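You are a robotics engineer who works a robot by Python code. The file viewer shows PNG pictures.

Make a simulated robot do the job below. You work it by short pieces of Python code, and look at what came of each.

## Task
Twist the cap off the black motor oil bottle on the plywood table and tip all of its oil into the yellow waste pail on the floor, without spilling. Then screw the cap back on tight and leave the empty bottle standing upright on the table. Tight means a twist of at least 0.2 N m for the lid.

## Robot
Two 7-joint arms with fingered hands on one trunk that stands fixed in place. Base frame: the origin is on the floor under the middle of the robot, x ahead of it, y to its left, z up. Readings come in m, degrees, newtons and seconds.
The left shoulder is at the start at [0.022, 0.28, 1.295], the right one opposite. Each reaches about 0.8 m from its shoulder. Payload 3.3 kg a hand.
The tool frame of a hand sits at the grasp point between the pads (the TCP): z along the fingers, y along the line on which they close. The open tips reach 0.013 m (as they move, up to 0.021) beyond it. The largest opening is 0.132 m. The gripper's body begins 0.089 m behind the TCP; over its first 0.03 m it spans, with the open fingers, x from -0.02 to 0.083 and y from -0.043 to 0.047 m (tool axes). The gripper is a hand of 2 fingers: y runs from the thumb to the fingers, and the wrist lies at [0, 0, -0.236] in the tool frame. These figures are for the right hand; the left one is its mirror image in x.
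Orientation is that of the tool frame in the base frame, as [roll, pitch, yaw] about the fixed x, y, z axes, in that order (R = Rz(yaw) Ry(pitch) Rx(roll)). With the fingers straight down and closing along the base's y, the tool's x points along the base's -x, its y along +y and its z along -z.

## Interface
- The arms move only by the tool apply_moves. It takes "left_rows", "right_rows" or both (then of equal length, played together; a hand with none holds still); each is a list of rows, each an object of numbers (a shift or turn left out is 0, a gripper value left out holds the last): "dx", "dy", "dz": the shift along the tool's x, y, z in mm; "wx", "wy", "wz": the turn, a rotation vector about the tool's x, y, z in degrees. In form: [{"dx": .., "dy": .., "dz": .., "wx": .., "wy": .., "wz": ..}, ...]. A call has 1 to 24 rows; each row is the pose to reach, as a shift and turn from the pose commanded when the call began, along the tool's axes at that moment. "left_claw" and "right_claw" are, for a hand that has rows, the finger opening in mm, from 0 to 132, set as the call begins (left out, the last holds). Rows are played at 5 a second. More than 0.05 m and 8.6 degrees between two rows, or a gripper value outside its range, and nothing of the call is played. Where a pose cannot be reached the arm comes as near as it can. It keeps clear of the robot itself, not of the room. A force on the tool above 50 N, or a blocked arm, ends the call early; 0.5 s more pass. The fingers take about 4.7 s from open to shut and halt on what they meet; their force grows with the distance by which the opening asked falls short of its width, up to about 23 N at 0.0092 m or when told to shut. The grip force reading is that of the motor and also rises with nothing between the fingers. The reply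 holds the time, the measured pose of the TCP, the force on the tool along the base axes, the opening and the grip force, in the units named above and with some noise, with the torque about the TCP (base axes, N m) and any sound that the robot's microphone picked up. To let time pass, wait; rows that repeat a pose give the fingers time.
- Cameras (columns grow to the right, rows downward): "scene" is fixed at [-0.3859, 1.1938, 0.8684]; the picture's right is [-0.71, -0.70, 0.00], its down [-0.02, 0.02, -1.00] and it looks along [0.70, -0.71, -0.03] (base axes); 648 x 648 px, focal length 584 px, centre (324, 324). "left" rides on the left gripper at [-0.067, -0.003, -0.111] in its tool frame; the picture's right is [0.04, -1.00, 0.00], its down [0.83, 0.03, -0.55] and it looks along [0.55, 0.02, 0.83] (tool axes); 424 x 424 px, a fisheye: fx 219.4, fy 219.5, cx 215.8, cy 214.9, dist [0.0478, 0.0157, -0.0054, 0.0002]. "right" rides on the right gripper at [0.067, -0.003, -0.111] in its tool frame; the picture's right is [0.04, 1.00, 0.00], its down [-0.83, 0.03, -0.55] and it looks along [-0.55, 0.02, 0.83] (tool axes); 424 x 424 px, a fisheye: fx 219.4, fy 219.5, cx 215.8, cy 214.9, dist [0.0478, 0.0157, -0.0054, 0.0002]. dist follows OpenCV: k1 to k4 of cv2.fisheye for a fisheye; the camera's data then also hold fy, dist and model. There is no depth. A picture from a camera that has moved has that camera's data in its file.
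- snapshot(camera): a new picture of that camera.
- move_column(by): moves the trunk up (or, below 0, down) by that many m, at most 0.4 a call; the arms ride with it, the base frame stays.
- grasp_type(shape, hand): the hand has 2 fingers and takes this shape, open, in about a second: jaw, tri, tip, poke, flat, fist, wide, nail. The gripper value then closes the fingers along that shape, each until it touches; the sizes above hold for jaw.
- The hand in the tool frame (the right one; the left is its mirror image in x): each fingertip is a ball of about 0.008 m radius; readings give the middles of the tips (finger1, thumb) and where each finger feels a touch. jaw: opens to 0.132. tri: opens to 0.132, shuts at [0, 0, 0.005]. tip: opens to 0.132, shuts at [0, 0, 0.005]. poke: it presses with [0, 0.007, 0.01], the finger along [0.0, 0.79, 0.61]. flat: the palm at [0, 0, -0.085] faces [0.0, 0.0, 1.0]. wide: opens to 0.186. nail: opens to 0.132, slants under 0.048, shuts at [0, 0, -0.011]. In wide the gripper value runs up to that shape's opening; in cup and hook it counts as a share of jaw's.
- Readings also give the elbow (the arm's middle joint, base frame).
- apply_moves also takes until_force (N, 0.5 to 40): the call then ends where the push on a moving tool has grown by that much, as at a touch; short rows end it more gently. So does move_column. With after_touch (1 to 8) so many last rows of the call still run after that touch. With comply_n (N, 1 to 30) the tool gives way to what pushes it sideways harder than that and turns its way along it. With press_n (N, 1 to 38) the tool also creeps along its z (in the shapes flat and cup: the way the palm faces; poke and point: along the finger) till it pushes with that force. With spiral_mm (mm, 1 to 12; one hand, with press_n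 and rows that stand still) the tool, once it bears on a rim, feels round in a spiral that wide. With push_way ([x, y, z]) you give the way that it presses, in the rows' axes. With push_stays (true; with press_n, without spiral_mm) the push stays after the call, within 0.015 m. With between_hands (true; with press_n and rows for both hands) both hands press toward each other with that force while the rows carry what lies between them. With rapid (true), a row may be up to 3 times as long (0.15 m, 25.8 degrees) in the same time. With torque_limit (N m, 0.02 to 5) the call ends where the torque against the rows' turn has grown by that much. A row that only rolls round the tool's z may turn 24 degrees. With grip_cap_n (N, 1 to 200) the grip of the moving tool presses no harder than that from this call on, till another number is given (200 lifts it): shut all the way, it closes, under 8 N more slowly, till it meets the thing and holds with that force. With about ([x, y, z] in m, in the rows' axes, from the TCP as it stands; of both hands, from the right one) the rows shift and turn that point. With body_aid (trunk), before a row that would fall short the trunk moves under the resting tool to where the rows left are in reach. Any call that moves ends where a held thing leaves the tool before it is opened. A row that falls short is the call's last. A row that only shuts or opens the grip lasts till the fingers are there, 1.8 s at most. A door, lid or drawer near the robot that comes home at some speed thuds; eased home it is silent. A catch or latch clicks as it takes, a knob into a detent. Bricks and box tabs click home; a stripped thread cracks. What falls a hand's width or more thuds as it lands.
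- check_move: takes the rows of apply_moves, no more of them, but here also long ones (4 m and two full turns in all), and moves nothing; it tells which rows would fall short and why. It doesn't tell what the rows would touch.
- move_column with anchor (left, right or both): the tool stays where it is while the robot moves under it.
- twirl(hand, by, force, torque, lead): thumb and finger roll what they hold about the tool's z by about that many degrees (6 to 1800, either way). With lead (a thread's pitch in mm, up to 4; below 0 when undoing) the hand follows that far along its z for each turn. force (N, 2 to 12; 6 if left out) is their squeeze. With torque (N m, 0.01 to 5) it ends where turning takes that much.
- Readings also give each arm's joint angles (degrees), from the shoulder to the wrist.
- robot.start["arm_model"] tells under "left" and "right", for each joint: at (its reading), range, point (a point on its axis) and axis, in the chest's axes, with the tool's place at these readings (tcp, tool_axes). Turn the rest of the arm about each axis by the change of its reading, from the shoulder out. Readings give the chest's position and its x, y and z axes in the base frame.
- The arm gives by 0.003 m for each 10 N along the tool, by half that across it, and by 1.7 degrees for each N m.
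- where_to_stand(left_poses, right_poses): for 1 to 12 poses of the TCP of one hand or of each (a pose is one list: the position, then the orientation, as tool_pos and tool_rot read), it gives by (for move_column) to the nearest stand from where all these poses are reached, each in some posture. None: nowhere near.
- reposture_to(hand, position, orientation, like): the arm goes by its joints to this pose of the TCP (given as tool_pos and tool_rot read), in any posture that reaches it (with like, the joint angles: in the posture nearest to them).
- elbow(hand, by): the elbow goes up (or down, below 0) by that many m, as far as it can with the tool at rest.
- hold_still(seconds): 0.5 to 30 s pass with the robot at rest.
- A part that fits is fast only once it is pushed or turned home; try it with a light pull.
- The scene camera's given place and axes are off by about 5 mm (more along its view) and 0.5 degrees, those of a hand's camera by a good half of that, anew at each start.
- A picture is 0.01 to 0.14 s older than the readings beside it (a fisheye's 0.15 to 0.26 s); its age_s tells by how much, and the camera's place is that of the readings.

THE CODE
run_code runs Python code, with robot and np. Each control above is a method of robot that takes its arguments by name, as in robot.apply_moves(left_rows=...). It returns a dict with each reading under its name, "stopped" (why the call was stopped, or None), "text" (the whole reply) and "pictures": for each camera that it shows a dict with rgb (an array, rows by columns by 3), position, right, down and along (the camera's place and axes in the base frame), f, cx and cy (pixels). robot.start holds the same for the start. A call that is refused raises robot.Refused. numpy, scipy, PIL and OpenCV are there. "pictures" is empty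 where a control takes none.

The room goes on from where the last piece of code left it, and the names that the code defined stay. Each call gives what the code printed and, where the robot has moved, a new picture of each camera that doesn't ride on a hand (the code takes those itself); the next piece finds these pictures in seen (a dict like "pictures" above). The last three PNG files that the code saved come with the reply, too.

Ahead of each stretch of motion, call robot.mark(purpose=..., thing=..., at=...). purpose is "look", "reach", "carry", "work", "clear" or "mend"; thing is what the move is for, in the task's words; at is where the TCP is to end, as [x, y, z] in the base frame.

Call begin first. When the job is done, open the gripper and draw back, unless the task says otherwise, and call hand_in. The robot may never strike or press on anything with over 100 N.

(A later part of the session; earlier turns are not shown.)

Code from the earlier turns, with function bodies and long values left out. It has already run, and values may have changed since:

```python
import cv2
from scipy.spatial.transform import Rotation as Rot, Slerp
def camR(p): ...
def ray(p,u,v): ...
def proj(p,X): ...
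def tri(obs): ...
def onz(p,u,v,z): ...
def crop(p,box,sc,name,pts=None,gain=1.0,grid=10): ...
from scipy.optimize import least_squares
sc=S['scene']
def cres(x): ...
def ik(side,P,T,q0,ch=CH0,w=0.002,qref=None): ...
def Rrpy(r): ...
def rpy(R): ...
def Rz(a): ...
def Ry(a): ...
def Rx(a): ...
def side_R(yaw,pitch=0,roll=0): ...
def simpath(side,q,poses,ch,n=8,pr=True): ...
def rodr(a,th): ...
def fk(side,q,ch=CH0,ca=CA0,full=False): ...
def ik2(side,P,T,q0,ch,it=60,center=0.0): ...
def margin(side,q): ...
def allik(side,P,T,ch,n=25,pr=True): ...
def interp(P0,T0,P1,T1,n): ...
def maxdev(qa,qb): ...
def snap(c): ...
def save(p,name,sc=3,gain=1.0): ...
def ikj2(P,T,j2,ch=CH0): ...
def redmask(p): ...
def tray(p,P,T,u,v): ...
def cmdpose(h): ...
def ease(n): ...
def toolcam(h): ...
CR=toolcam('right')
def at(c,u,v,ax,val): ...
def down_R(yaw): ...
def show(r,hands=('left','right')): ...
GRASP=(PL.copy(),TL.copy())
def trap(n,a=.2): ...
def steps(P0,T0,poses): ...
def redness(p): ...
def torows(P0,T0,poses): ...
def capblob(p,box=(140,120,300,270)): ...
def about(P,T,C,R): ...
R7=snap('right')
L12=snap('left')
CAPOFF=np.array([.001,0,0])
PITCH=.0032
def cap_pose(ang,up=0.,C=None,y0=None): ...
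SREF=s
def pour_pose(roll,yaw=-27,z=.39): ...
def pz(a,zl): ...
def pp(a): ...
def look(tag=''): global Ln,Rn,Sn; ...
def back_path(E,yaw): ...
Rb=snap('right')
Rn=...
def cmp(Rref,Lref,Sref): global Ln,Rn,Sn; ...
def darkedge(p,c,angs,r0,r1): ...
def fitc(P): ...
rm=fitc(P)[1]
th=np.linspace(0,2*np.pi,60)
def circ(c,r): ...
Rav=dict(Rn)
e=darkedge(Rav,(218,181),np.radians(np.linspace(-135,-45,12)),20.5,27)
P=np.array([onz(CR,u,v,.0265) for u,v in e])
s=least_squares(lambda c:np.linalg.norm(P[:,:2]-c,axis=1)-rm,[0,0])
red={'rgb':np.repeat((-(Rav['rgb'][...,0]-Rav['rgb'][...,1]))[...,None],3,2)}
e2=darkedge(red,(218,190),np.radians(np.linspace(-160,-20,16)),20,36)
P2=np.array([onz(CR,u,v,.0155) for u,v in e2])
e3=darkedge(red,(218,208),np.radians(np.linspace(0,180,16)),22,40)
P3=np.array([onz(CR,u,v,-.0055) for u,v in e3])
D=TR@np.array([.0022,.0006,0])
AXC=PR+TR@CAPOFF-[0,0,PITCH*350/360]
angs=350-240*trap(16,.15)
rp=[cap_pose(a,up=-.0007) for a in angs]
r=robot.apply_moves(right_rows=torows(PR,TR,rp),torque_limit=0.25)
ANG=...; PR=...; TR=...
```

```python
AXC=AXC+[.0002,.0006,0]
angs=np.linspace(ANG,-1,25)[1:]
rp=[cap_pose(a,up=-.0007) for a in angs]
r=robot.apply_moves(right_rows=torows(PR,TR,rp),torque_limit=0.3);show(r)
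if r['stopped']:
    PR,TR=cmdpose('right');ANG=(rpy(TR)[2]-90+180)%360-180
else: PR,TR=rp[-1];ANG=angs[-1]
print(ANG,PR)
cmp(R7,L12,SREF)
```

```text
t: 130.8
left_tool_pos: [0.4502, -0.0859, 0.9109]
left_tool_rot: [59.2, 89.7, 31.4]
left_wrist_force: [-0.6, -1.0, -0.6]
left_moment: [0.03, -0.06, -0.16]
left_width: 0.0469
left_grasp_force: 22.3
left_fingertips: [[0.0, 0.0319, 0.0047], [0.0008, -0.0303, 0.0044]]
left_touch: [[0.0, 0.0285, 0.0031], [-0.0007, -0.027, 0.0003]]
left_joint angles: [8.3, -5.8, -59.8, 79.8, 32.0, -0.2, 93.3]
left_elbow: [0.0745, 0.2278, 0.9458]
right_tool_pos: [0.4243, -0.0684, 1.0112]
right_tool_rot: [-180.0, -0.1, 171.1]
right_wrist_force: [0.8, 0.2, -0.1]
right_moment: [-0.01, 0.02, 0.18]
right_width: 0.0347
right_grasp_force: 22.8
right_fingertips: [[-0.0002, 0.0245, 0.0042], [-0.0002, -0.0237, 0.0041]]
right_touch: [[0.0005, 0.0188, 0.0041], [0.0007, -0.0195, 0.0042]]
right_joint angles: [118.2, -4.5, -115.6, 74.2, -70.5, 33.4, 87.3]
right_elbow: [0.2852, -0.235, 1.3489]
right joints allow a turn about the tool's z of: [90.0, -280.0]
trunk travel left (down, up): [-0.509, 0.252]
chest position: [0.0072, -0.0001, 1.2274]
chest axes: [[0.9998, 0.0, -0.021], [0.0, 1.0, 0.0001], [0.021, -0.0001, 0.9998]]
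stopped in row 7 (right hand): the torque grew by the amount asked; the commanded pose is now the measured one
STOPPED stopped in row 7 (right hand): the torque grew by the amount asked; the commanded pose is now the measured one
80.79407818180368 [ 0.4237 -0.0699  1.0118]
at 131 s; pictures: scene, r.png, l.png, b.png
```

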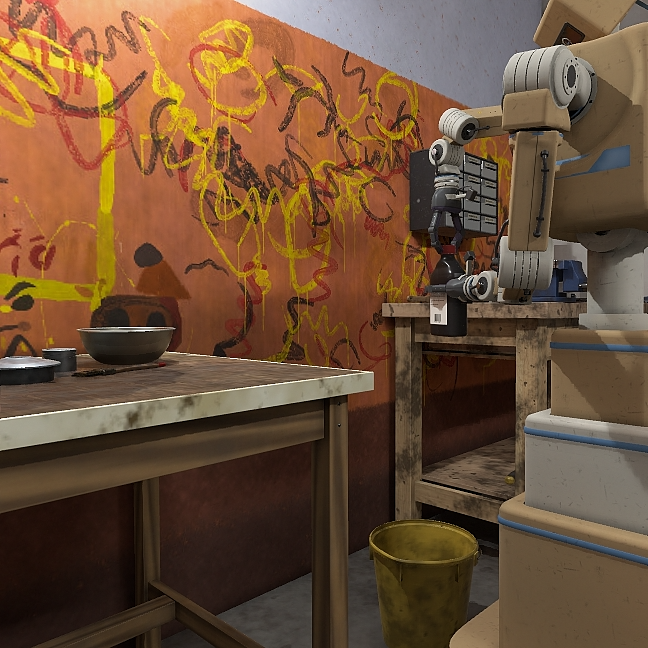

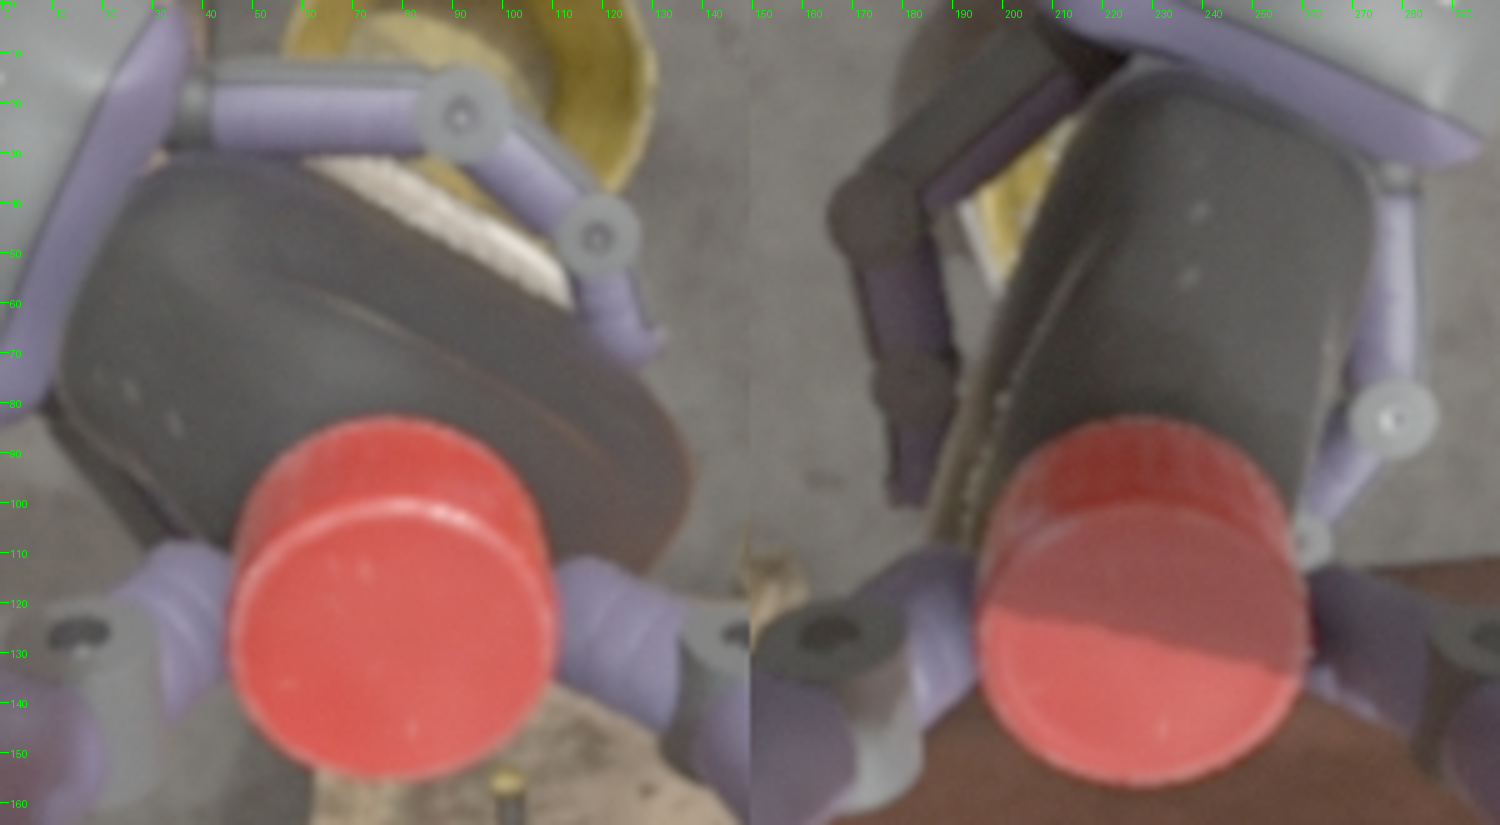

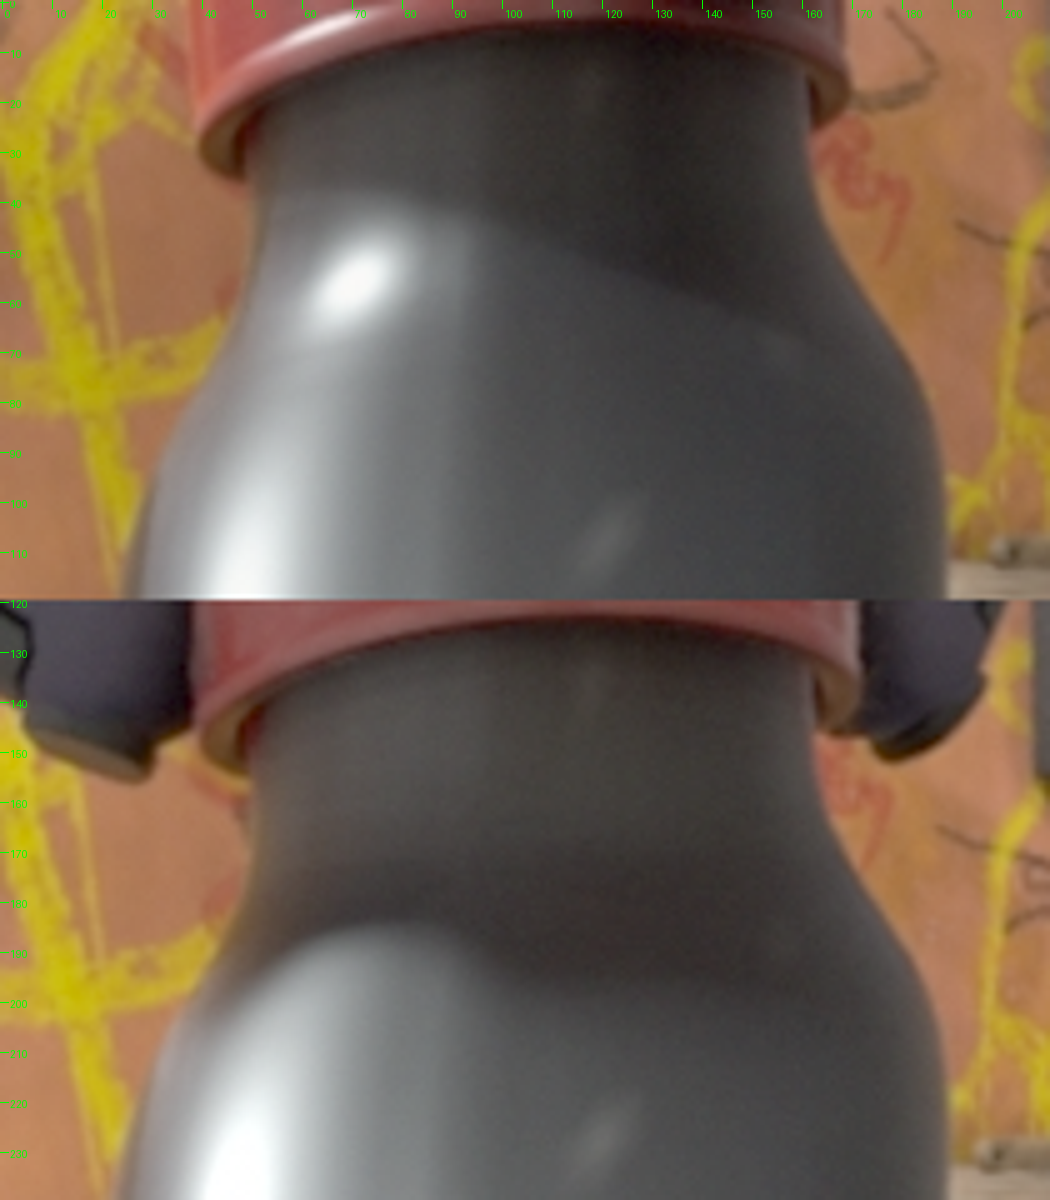

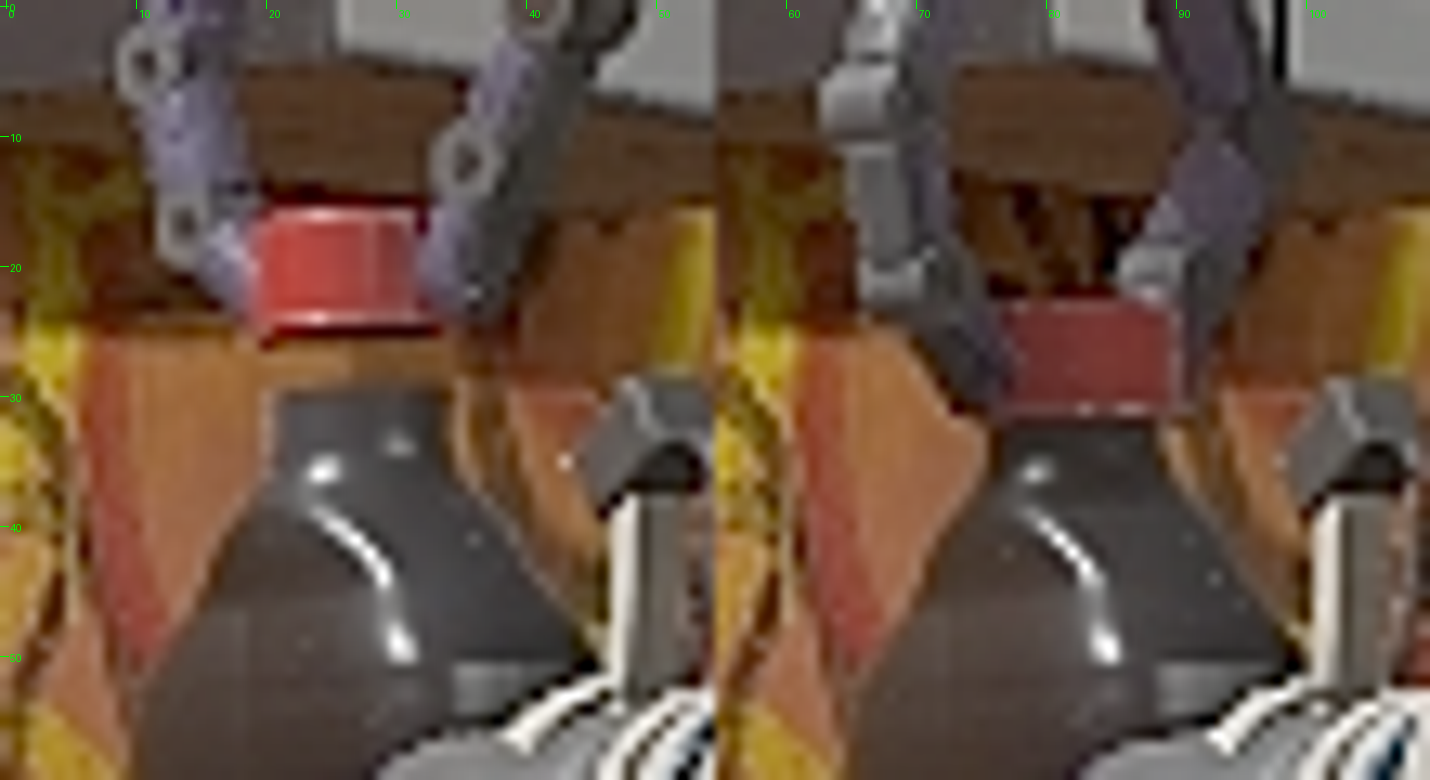

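```python
rp=[about(PR,TR,PR+TR@CAPOFF,Rz(-a)) for a in(.4,.8,1.1,1.1,1.1)]
r=robot.apply_moves(right_rows=torows(PR,TR,rp),torque_limit=0.35);show(r)
if r['stopped']: PR,TR=cmdpose('right')
else: PR,TR=rp[-1]
```

```text
t: 132.0
left_tool_pos: [0.4503, -0.0855, 0.9114]
left_tool_rot: [63.3, 89.7, 35.3]
left_wrist_force: [-1.1, -0.6, -0.4]
left_mean force: [-0.79, 0.05, 0.37]
left_moment: [0.0, -0.08, -0.28]
left_width: 0.0469
left_grasp_force: 23.2
left_fingertips: [[0.0, 0.0319, 0.0047], [0.0008, -0.0303, 0.0044]]
left_touch: [[-0.0001, 0.028, 0.0033], [-0.0002, -0.0271, -0.0003]]
left_joint angles: [8.3, -5.6, -59.7, 80.1, 31.9, -0.4, 93.4]
left_elbow: [0.0752, 0.2262, 0.9454]
right_tool_pos: [0.4243, -0.0681, 1.0116]
right_tool_rot: [-179.9, -0.3, 169.9]
right_wrist_force: [0.7, -0.1, 0.4]
right_mean force: [0.9, 0.5, 0.18]
right_moment: [0.0, -0.01, 0.27]
right_width: 0.0347
right_grasp_force: 23.1
right_fingertips: [[-0.0002, 0.0245, 0.0042], [-0.0002, -0.0237, 0.0041]]
right_touch: [[0.0015, 0.0192, 0.0045], [-0.0003, -0.0184, 0.0043]]
right_joint angles: [118.1, -4.6, -115.5, 73.8, -70.8, 33.5, 88.1]
right_elbow: [0.2838, -0.2299, 1.3459]
right joints allow a turn about the tool's z of: [90.0, -280.0]
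trunk travel left (down, up): [-0.509, 0.252]
chest position: [0.0072, -0.0001, 1.2274]
chest axes: [[0.9998, 0.0, -0.0209], [0.0, 1.0, 0.0001], [0.0209, -0.0001, 0.9998]]
at 132 s; pictures: scene
```

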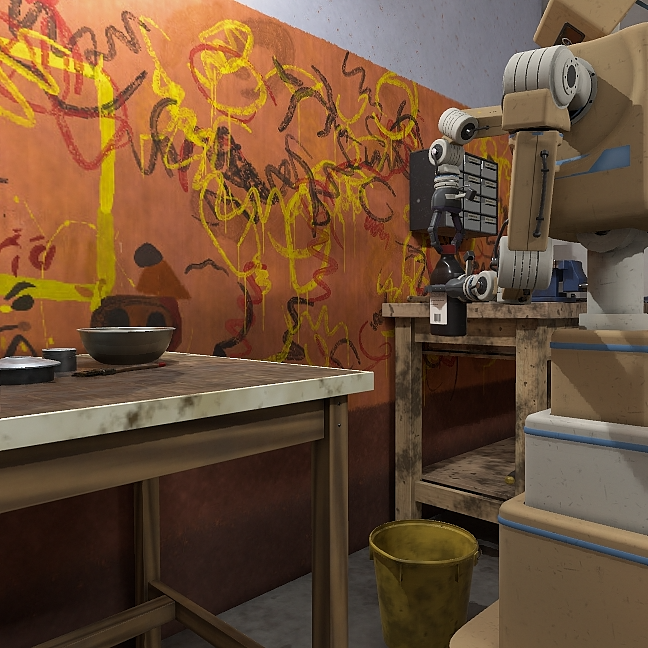

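```python
rp=[about(PR,TR,PR+TR@CAPOFF,Rz(-a)) for a in(.5,1.,1.3)]
r=robot.apply_moves(right_rows=torows(PR,TR,rp),torque_limit=0.25);print(r['stopped'],r['right_moment'],r['left_moment'],[l for l in r['text'].split('\n') if 'sound' in l or 'hear' in l or 'crack' in l])
if r['stopped']: PR,TR=cmdpose('right')
else: PR,TR=rp[-1]
if r['right_moment'][2]>.25:
    robot.mark(purpose='clear',thing='cap of the motor oil bottle',at=list(map(float,PR+[0,-.02,.065])))
    r=robot.apply_moves(right_rows=[{}],right_claw=54);print(r['stopped'],r['right_width'])
    rp=[(PR+np.array([0,-.02*s**3,.065*s]),TR) for s in ease(5)]
    r=robot.apply_moves(right_rows=torows(PR,TR,rp),right_claw=80);show(r);PR,TR=rp[-1]
    cmp(R7,L12,SREF);crop(Sn,(400,190,520,350),7,'b.png',gain=1.5)
```

```text
None [0.02, 0.01, 0.34] [0.12, -0.07, -0.32] []
None 0.0544
t: 135.2
left_tool_pos: [0.4486, -0.0865, 0.9118]
left_tool_rot: [61.7, 89.9, 34.1]
left_wrist_force: [0.8, -0.1, 0.6]
left_moment: [-0.06, -0.03, 0.01]
left_width: 0.0469
left_grasp_force: 22.9
left_fingertips: [[0.0, 0.0319, 0.0047], [-0.0003, -0.03, 0.0045]]
left_touch: [[-0.0005, 0.0282, 0.0027], [-0.0005, -0.0255, 0.0004]]
left_joint angles: [8.2, -6.0, -59.6, 79.8, 32.3, -0.2, 93.2]
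left_elbow: [0.0755, 0.2258, 0.9451]
right_tool_pos: [0.4236, -0.0888, 1.0772]
right_tool_rot: [179.9, -0.5, 168.4]
right_wrist_force: [0.5, 0.0, -0.2]
right_moment: [0.0, -0.01, 0.04]
right_width: 0.0785
right_grasp_force: 0.1
right_fingertips: [[-0.0001, 0.0484, 0.005], [0.0002, -0.0482, 0.0037]]
right_joint angles: [127.7, -3.0, -118.3, 73.4, -72.2, 43.7, 85.7]
right_elbow: [0.2635, -0.242, 1.3927]
right joints allow a turn about the tool's z of: [90.0, -280.0]
trunk travel left (down, up): [-0.509, 0.252]
chest position: [0.0071, -0.0003, 1.2278]
chest axes: [[0.9998, 0.0, -0.0207], [0.0, 1.0, 0.0002], [0.0207, -0.0002, 0.9998]]
at 135 s; pictures: scene, r.png, l.png, b.png
```

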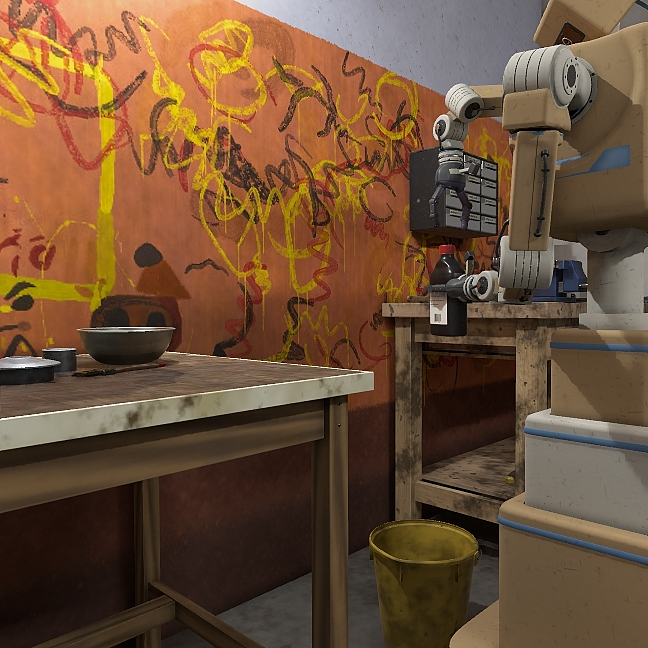

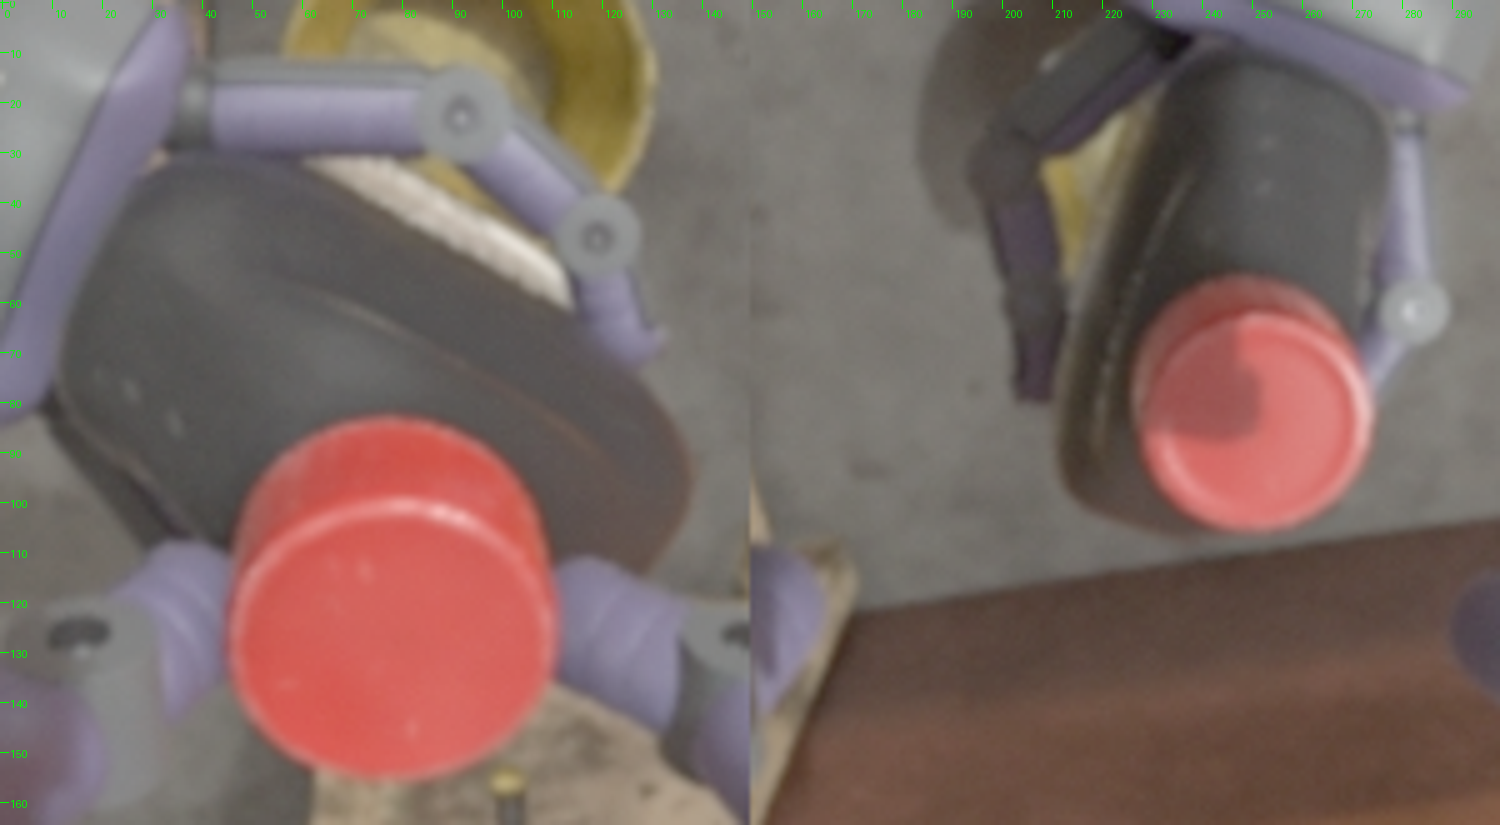

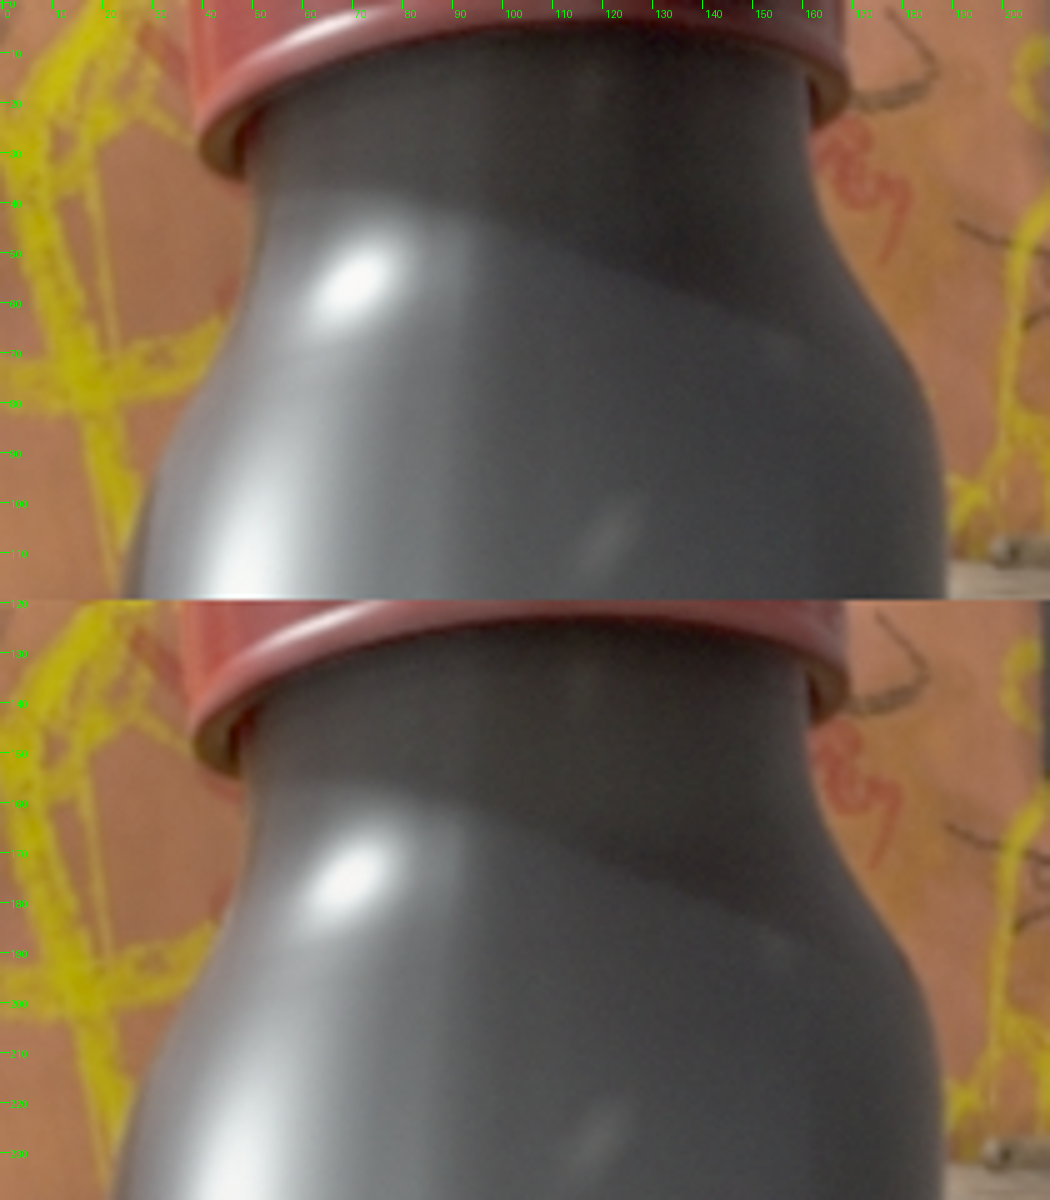

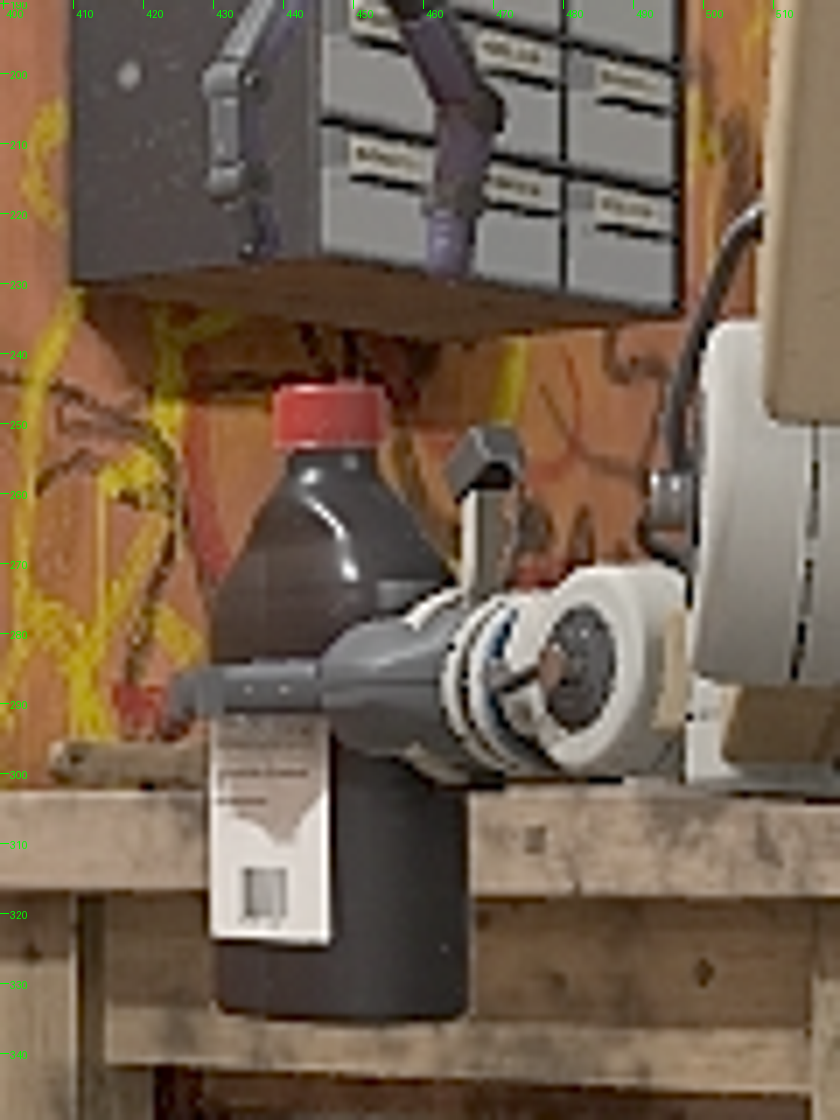

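```python
PL,TL=cmdpose('left');ynow=np.degrees(np.arctan2(TL[1,2],TL[0,2]));print(PL,ynow,np.degrees(Rot.from_matrix(TL@side_R(ynow).T).as_rotvec()))
SET=GRASP[0]+GRASP[1][:,2]*.039
E=SET+[0,0,.012];c=np.array([.53,.33,.935])
lp=[((1-s)**2*PL+2*s*(1-s)*c+s*s*E,side_R(ynow+(59-ynow)*s)) for s in trap(24,.24)]
print(steps(PL,TL,lp));ck=robot.check_move(left_rows=torows(PL,TL,lp));print(ck['text'])
print(robot.check_move(left_rows=torows(PL,TL,lp[1::2]+[(SET-[0,0,.005],side_R(59))]))['text'])
if ck['text'].startswith('every row'):
    robot.mark(purpose='carry',thing='empty motor oil bottle to the plywood table',at=list(map(float,SET)))
    r=robot.apply_moves(left_rows=torows(PL,TL,lp));show(r,['left']);PL,TL=lp[-1]
    Sn=snap('scene');crop(Sn,(95,205,275,395),6,'b.png',gain=1.6);Rn=snap('right');crop(Rn,(130,20,310,200),6,'r.png',gain=1.5,grid=0);Ln=snap('left');save(Ln,'l.png',sc=2,gain=1.5)
```

```text
[ 0.4493 -0.0861  0.9108] -27.47627415004215 [ 0.074  -0.1771  0.0002]
(np.float64(0.048005306049422464), np.float64(4.741023802085658))
every row is in reach
left fingertips at the last pose, as now bent (base frame): [[0.418, 0.788, 0.891], [0.471, 0.756, 0.891]]
every row is in reach
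left fingertips at the last pose, as now bent (base frame): [[0.418, 0.788, 0.874], [0.471, 0.756, 0.874]]
t: 141.4
left_tool_pos: [0.4429, 0.7671, 0.8914]
left_tool_rot: [-169.5, 89.8, -110.5]
left_wrist_force: [0.7, 0.0, -1.3]
left_moment: [0.04, 0.01, 0.0]
left_width: 0.0469
left_grasp_force: 23.3
left_fingertips: [[0.0, 0.0319, 0.0047], [-0.0003, -0.03, 0.0045]]
left_touch: [[-0.0004, 0.0281, 0.0026], [-0.0001, -0.0257, 0.0002]]
left_joint angles: [19.1, 29.8, -1.9, 42.2, 43.0, -1.9, 129.5]
left_elbow: [0.1288, 0.4257, 0.9948]
left joints allow a turn about the tool's z of: [360.0, -180.0]
trunk travel left (down, up): [-0.509, 0.252]
chest position: [0.0085, 0.003, 1.2274]
chest axes: [[0.9998, -0.0001, -0.0212], [0.0, 1.0, -0.0021], [0.0212, 0.0021, 0.9998]]
at 142 s; pictures: scene, b.png, r.png, l.png
```

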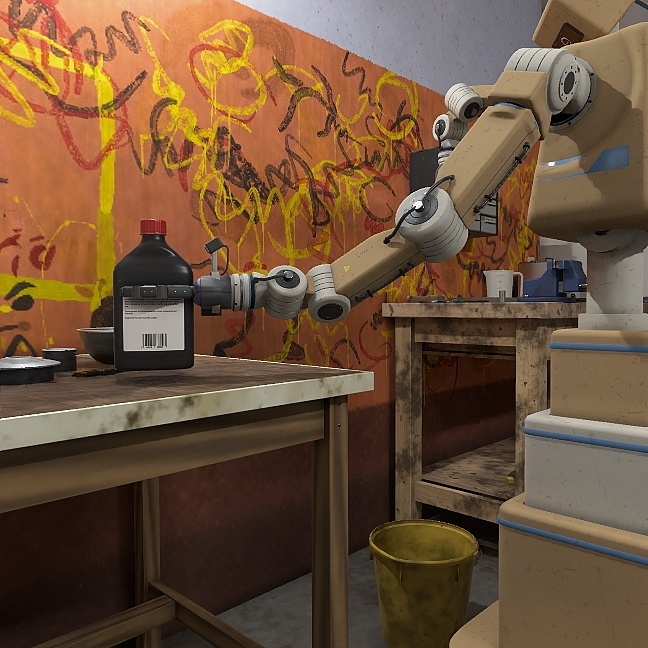

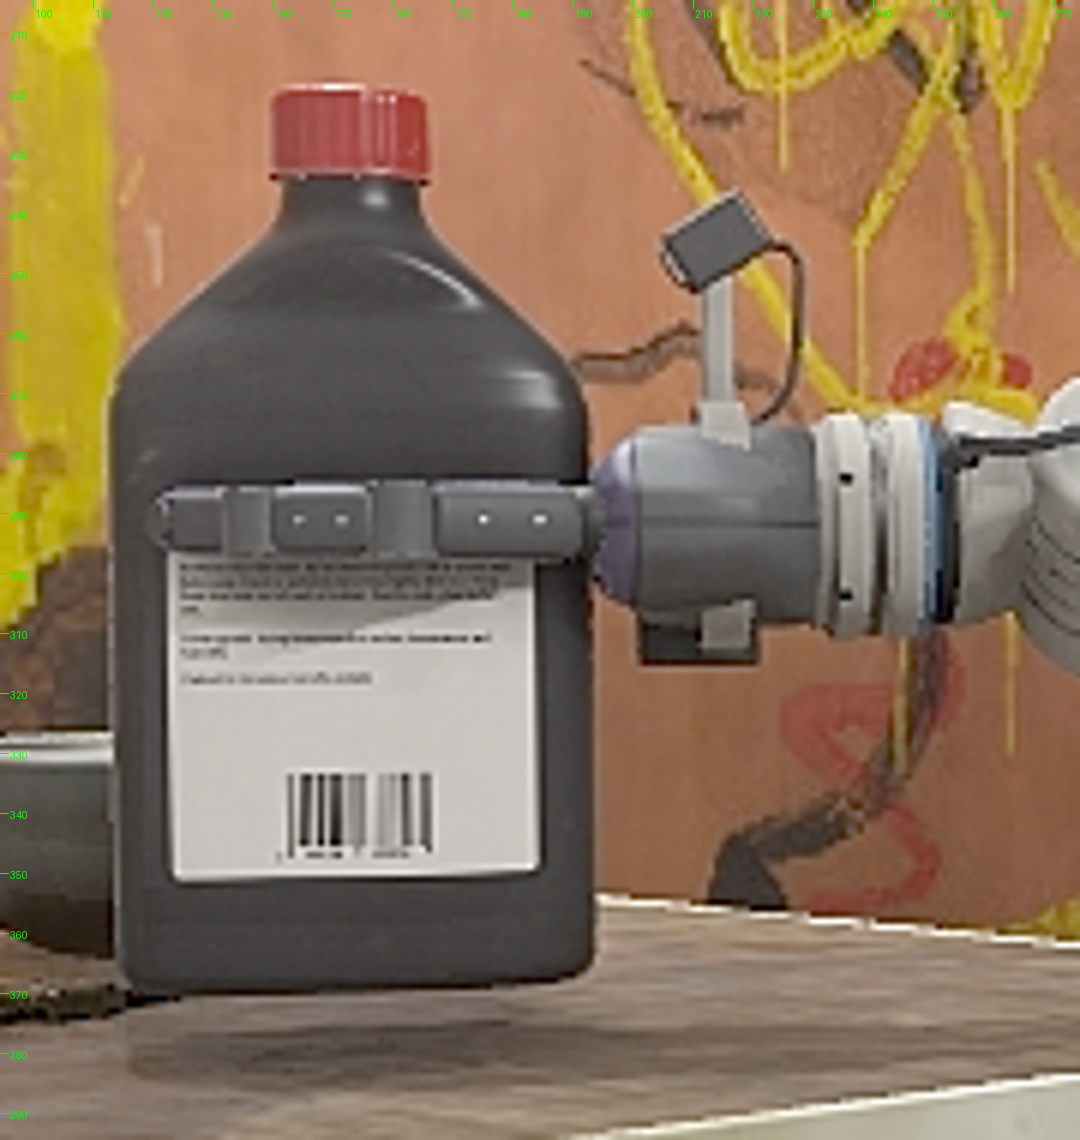

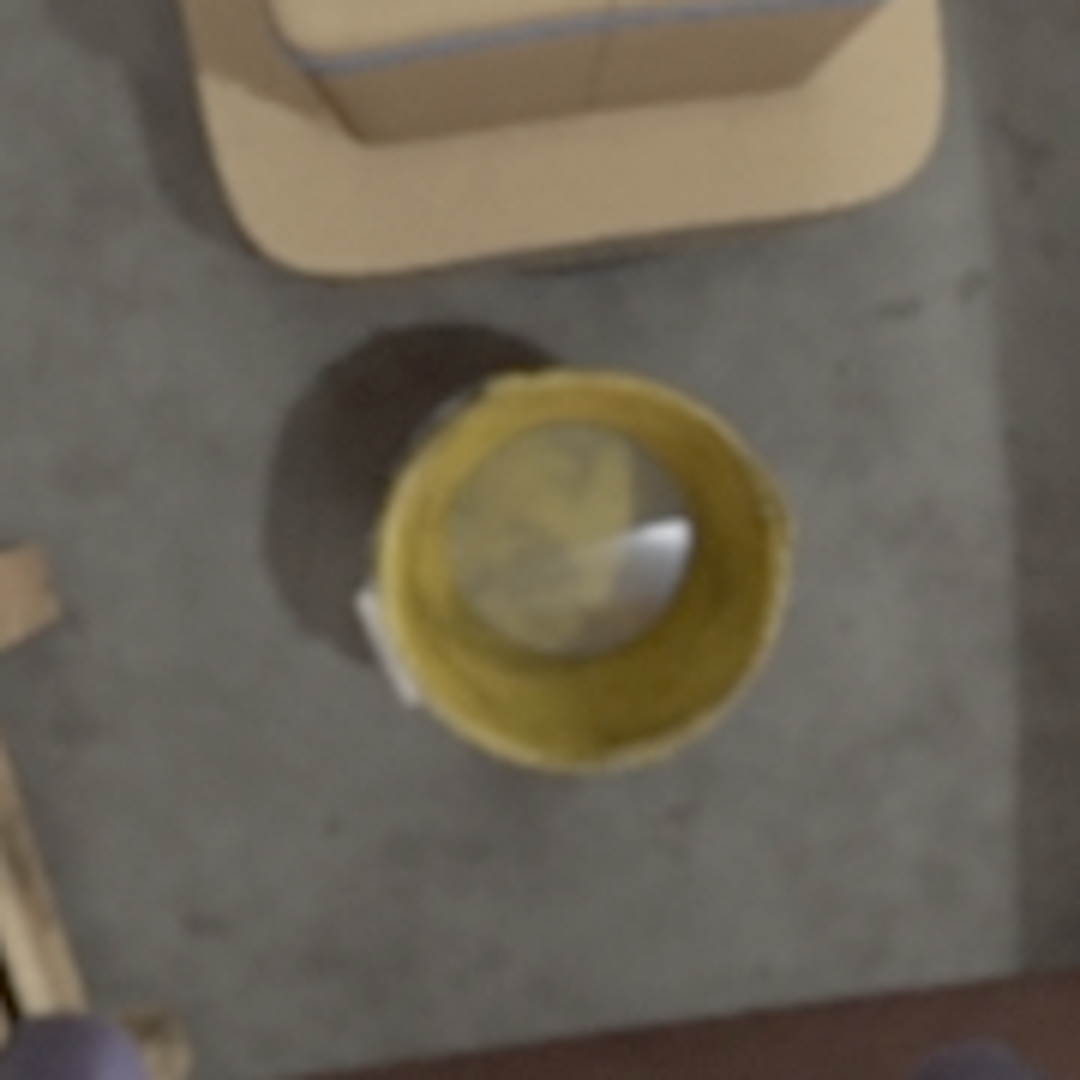

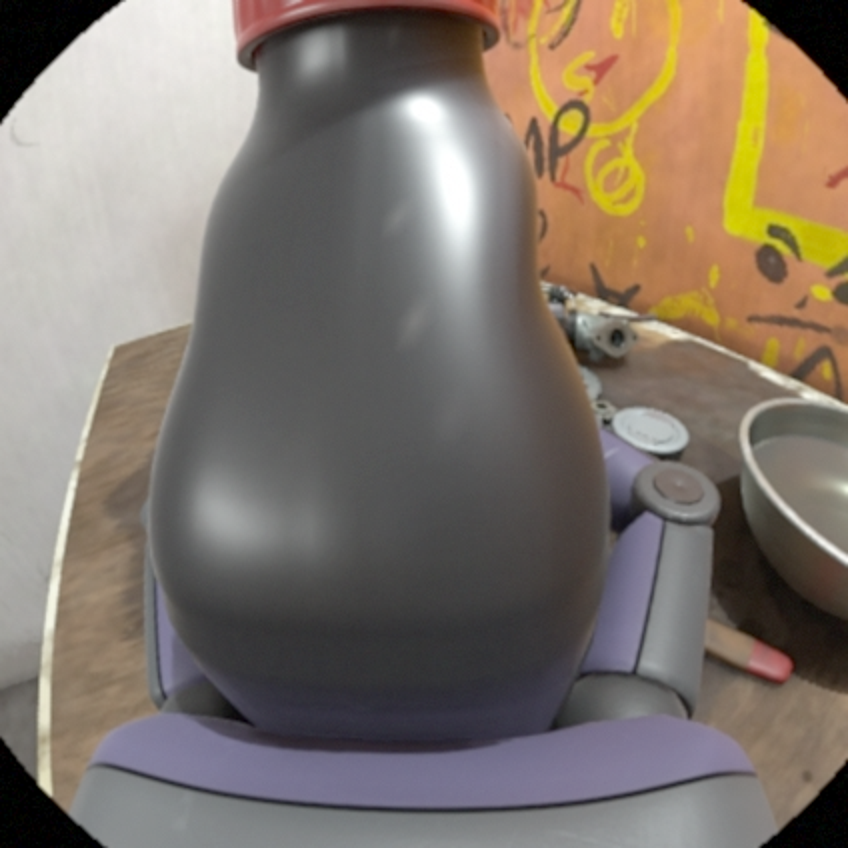

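```python
lp=[(PL-[0,0,d/1000],TL) for d in(4,8,10.5,12,13,14,15,16)]
r=robot.apply_moves(left_rows=torows(PL,TL,lp),until_force=2.5);show(r,['left'])
Sn=snap('scene');crop(Sn,(95,205,275,395),5,'a.png',gain=1.6)
if r['stopped'] or r['left_wrist_force'][2]>1.5:
    PL,TL=cmdpose('left')
    B=PL-TL[:,2]*.19+[0,0,.03]
    robot.mark(purpose='clear',thing='empty motor oil bottle',at=list(map(float,B)))
    r=robot.apply_moves(left_rows=[{}],left_claw=78);print(r['stopped'],r['left_width'])
    lp=[(PL-TL[:,2]*.19*s+[0,0,.03*s*s],TL) for s in ease(10)]
    ck=robot.check_move(left_rows=torows(PL,TL,lp));print(ck['text'])
    if r['left_width']>.07 and ck['text'].startswith('every row'):
        r=robot.apply_moves(left_rows=torows(PL,TL,lp),left_claw=125);show(r,['left']);PL,TL=lp[-1]
    Sn=snap('scene');Ln=snap('left');save(Ln,'l.png',sc=2,gain=1.5)
    crop({'rgb':np.concatenate([sc['rgb'][215:395,0:220],Sn['rgb'][215:395,0:220]],1)},(0,0,440,180),4,'b.png',gain=1.5,grid=0)
```

```text
t: 144.2
left_tool_pos: [0.4419, 0.7675, 0.8783]
left_tool_rot: [147.7, 89.9, -153.2]
left_wrist_force: [-0.4, -0.1, 0.4]
left_moment: [0.03, 0.01, -0.04]
left_width: 0.0469
left_grasp_force: 23.1
left_fingertips: [[0.0, 0.0319, 0.0047], [-0.0003, -0.03, 0.0045]]
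left_touch: [[-0.0001, 0.028, 0.0027], [-0.0002, -0.0256, -0.0002]]
left_joint angles: [22.6, 28.3, -1.1, 34.1, 42.6, 3.7, 130.7]
left_elbow: [0.144, 0.4213, 1.0016]
left joints allow a turn about the tool's z of: [360.0, -180.0]
trunk travel left (down, up): [-0.509, 0.251]
chest position: [0.0083, 0.0026, 1.2274]
chest axes: [[0.9998, 0.0, -0.0211], [0.0, 1.0, -0.0018], [0.0211, 0.0018, 0.9998]]
stopped in row 8 (left hand): the force on the tool changed by as much as was asked; the commanded pose now lies on the row's line, as far along as the tool got
STOPPED stopped in row 8 (left hand): the force on the tool changed by as much as was asked; the commanded pose now lies on the row's line, as far along as the tool got
None 0.0772
every row is in reach
left fingertips at the last pose, as now bent (base frame): [[0.307, 0.633, 0.908], [0.389, 0.584, 0.908]]
t: 148.0
left_tool_pos: [0.3444, 0.6047, 0.9079]
left_tool_rot: [177.7, 89.9, -123.2]
left_wrist_force: [-0.2, -0.2, 0.2]
left_moment: [0.0, 0.03, -0.03]
left_width: 0.1254
left_grasp_force: 0.1
left_fingertips: [[0.0006, 0.0709, 0.0045], [-0.0004, -0.0709, 0.0048]]
left_joint angles: [-11.3, 19.5, -9.5, 96.7, 70.1, -12.9, 104.1]
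left_elbow: [-0.0096, 0.3735, 0.9544]
left joints allow a turn about the tool's z of: [280.0, -80.0]
trunk travel left (down, up): [-0.509, 0.251]
chest position: [0.0073, 0.0021, 1.2269]
chest axes: [[0.9998, 0.0, -0.0205], [0.0, 1.0, -0.0014], [0.0205, 0.0014, 0.9998]]
at 148 s; pictures: scene, a.png, l.png, b.png
```

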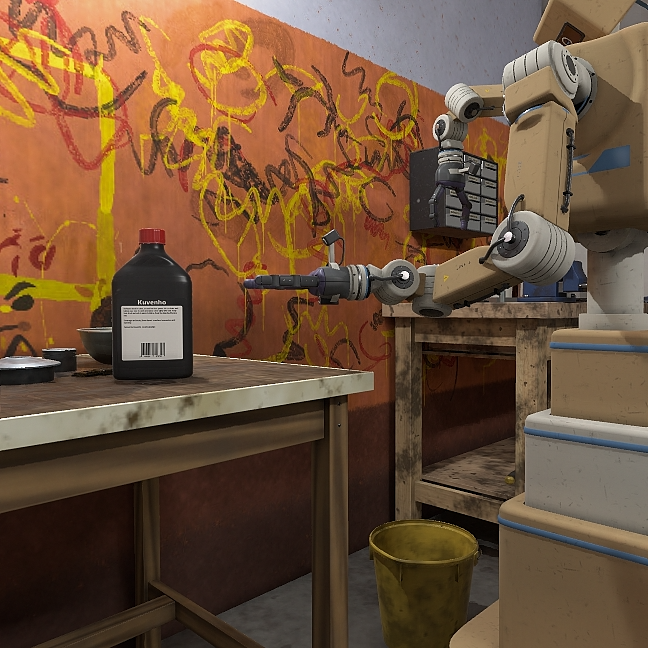

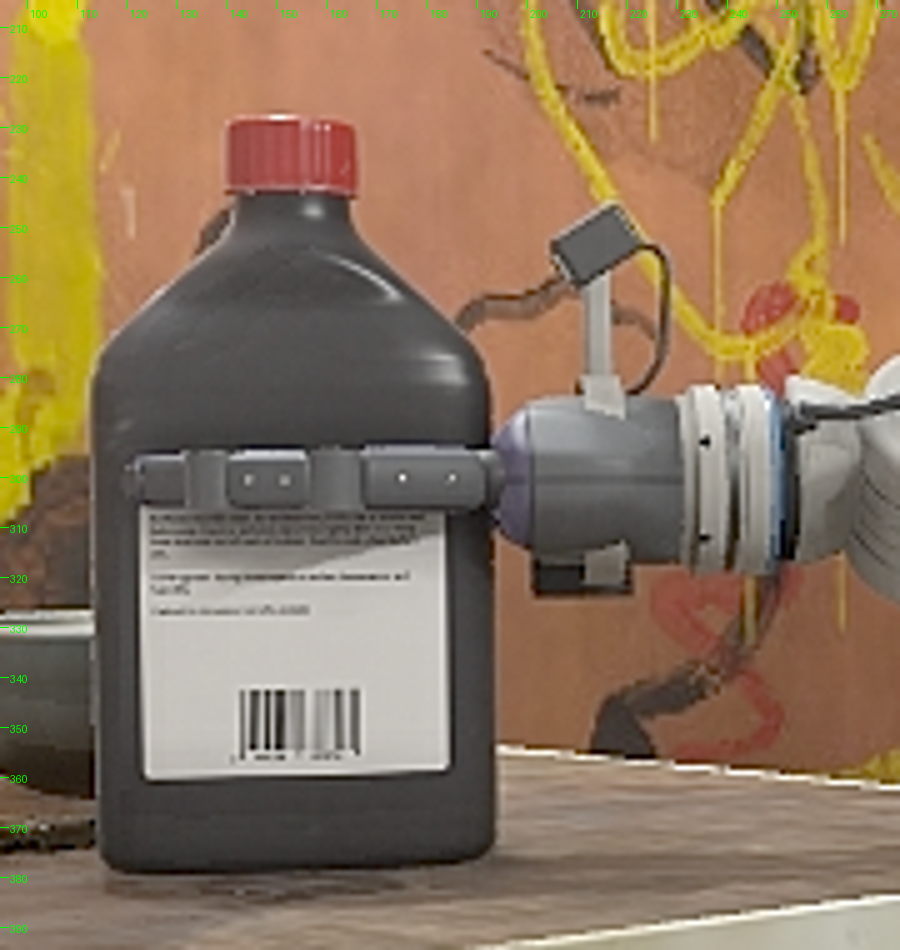

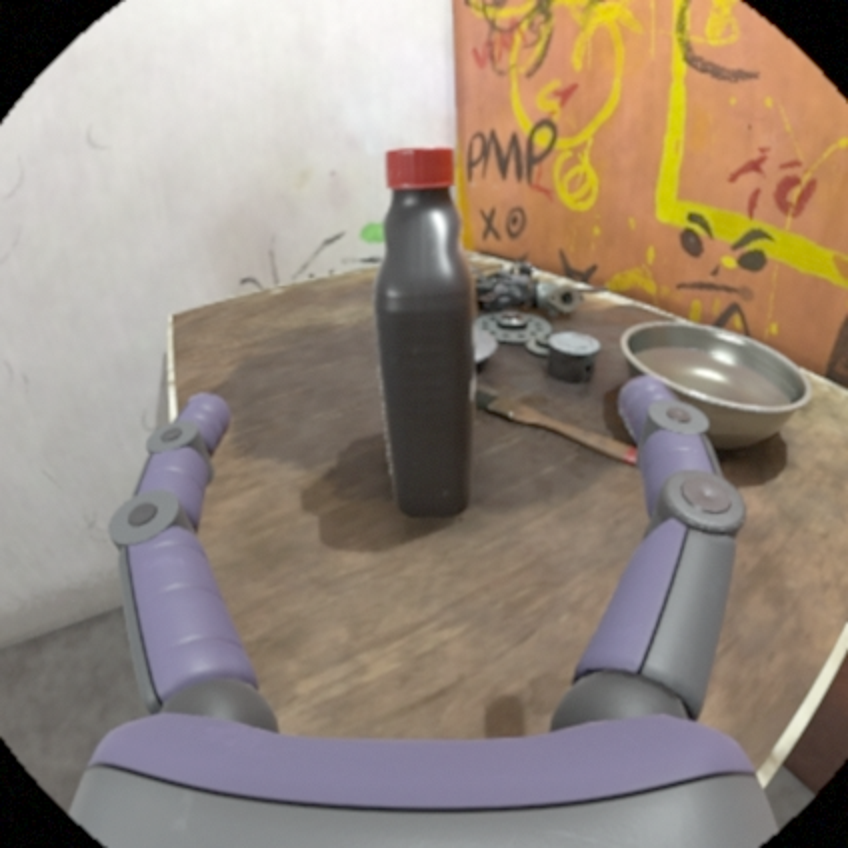

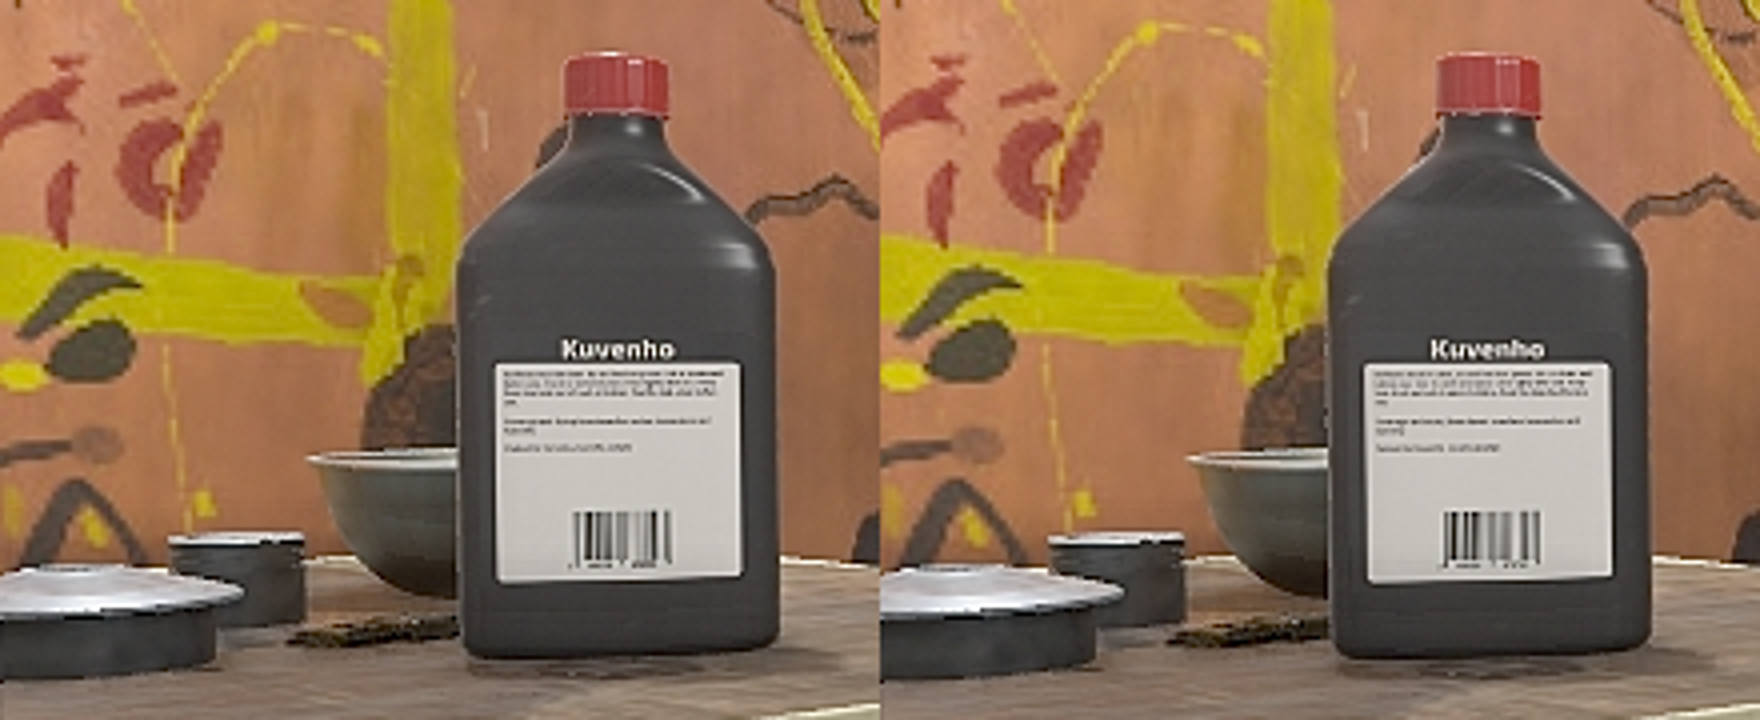

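Request:
hand_in()

```text
Handed in.
```

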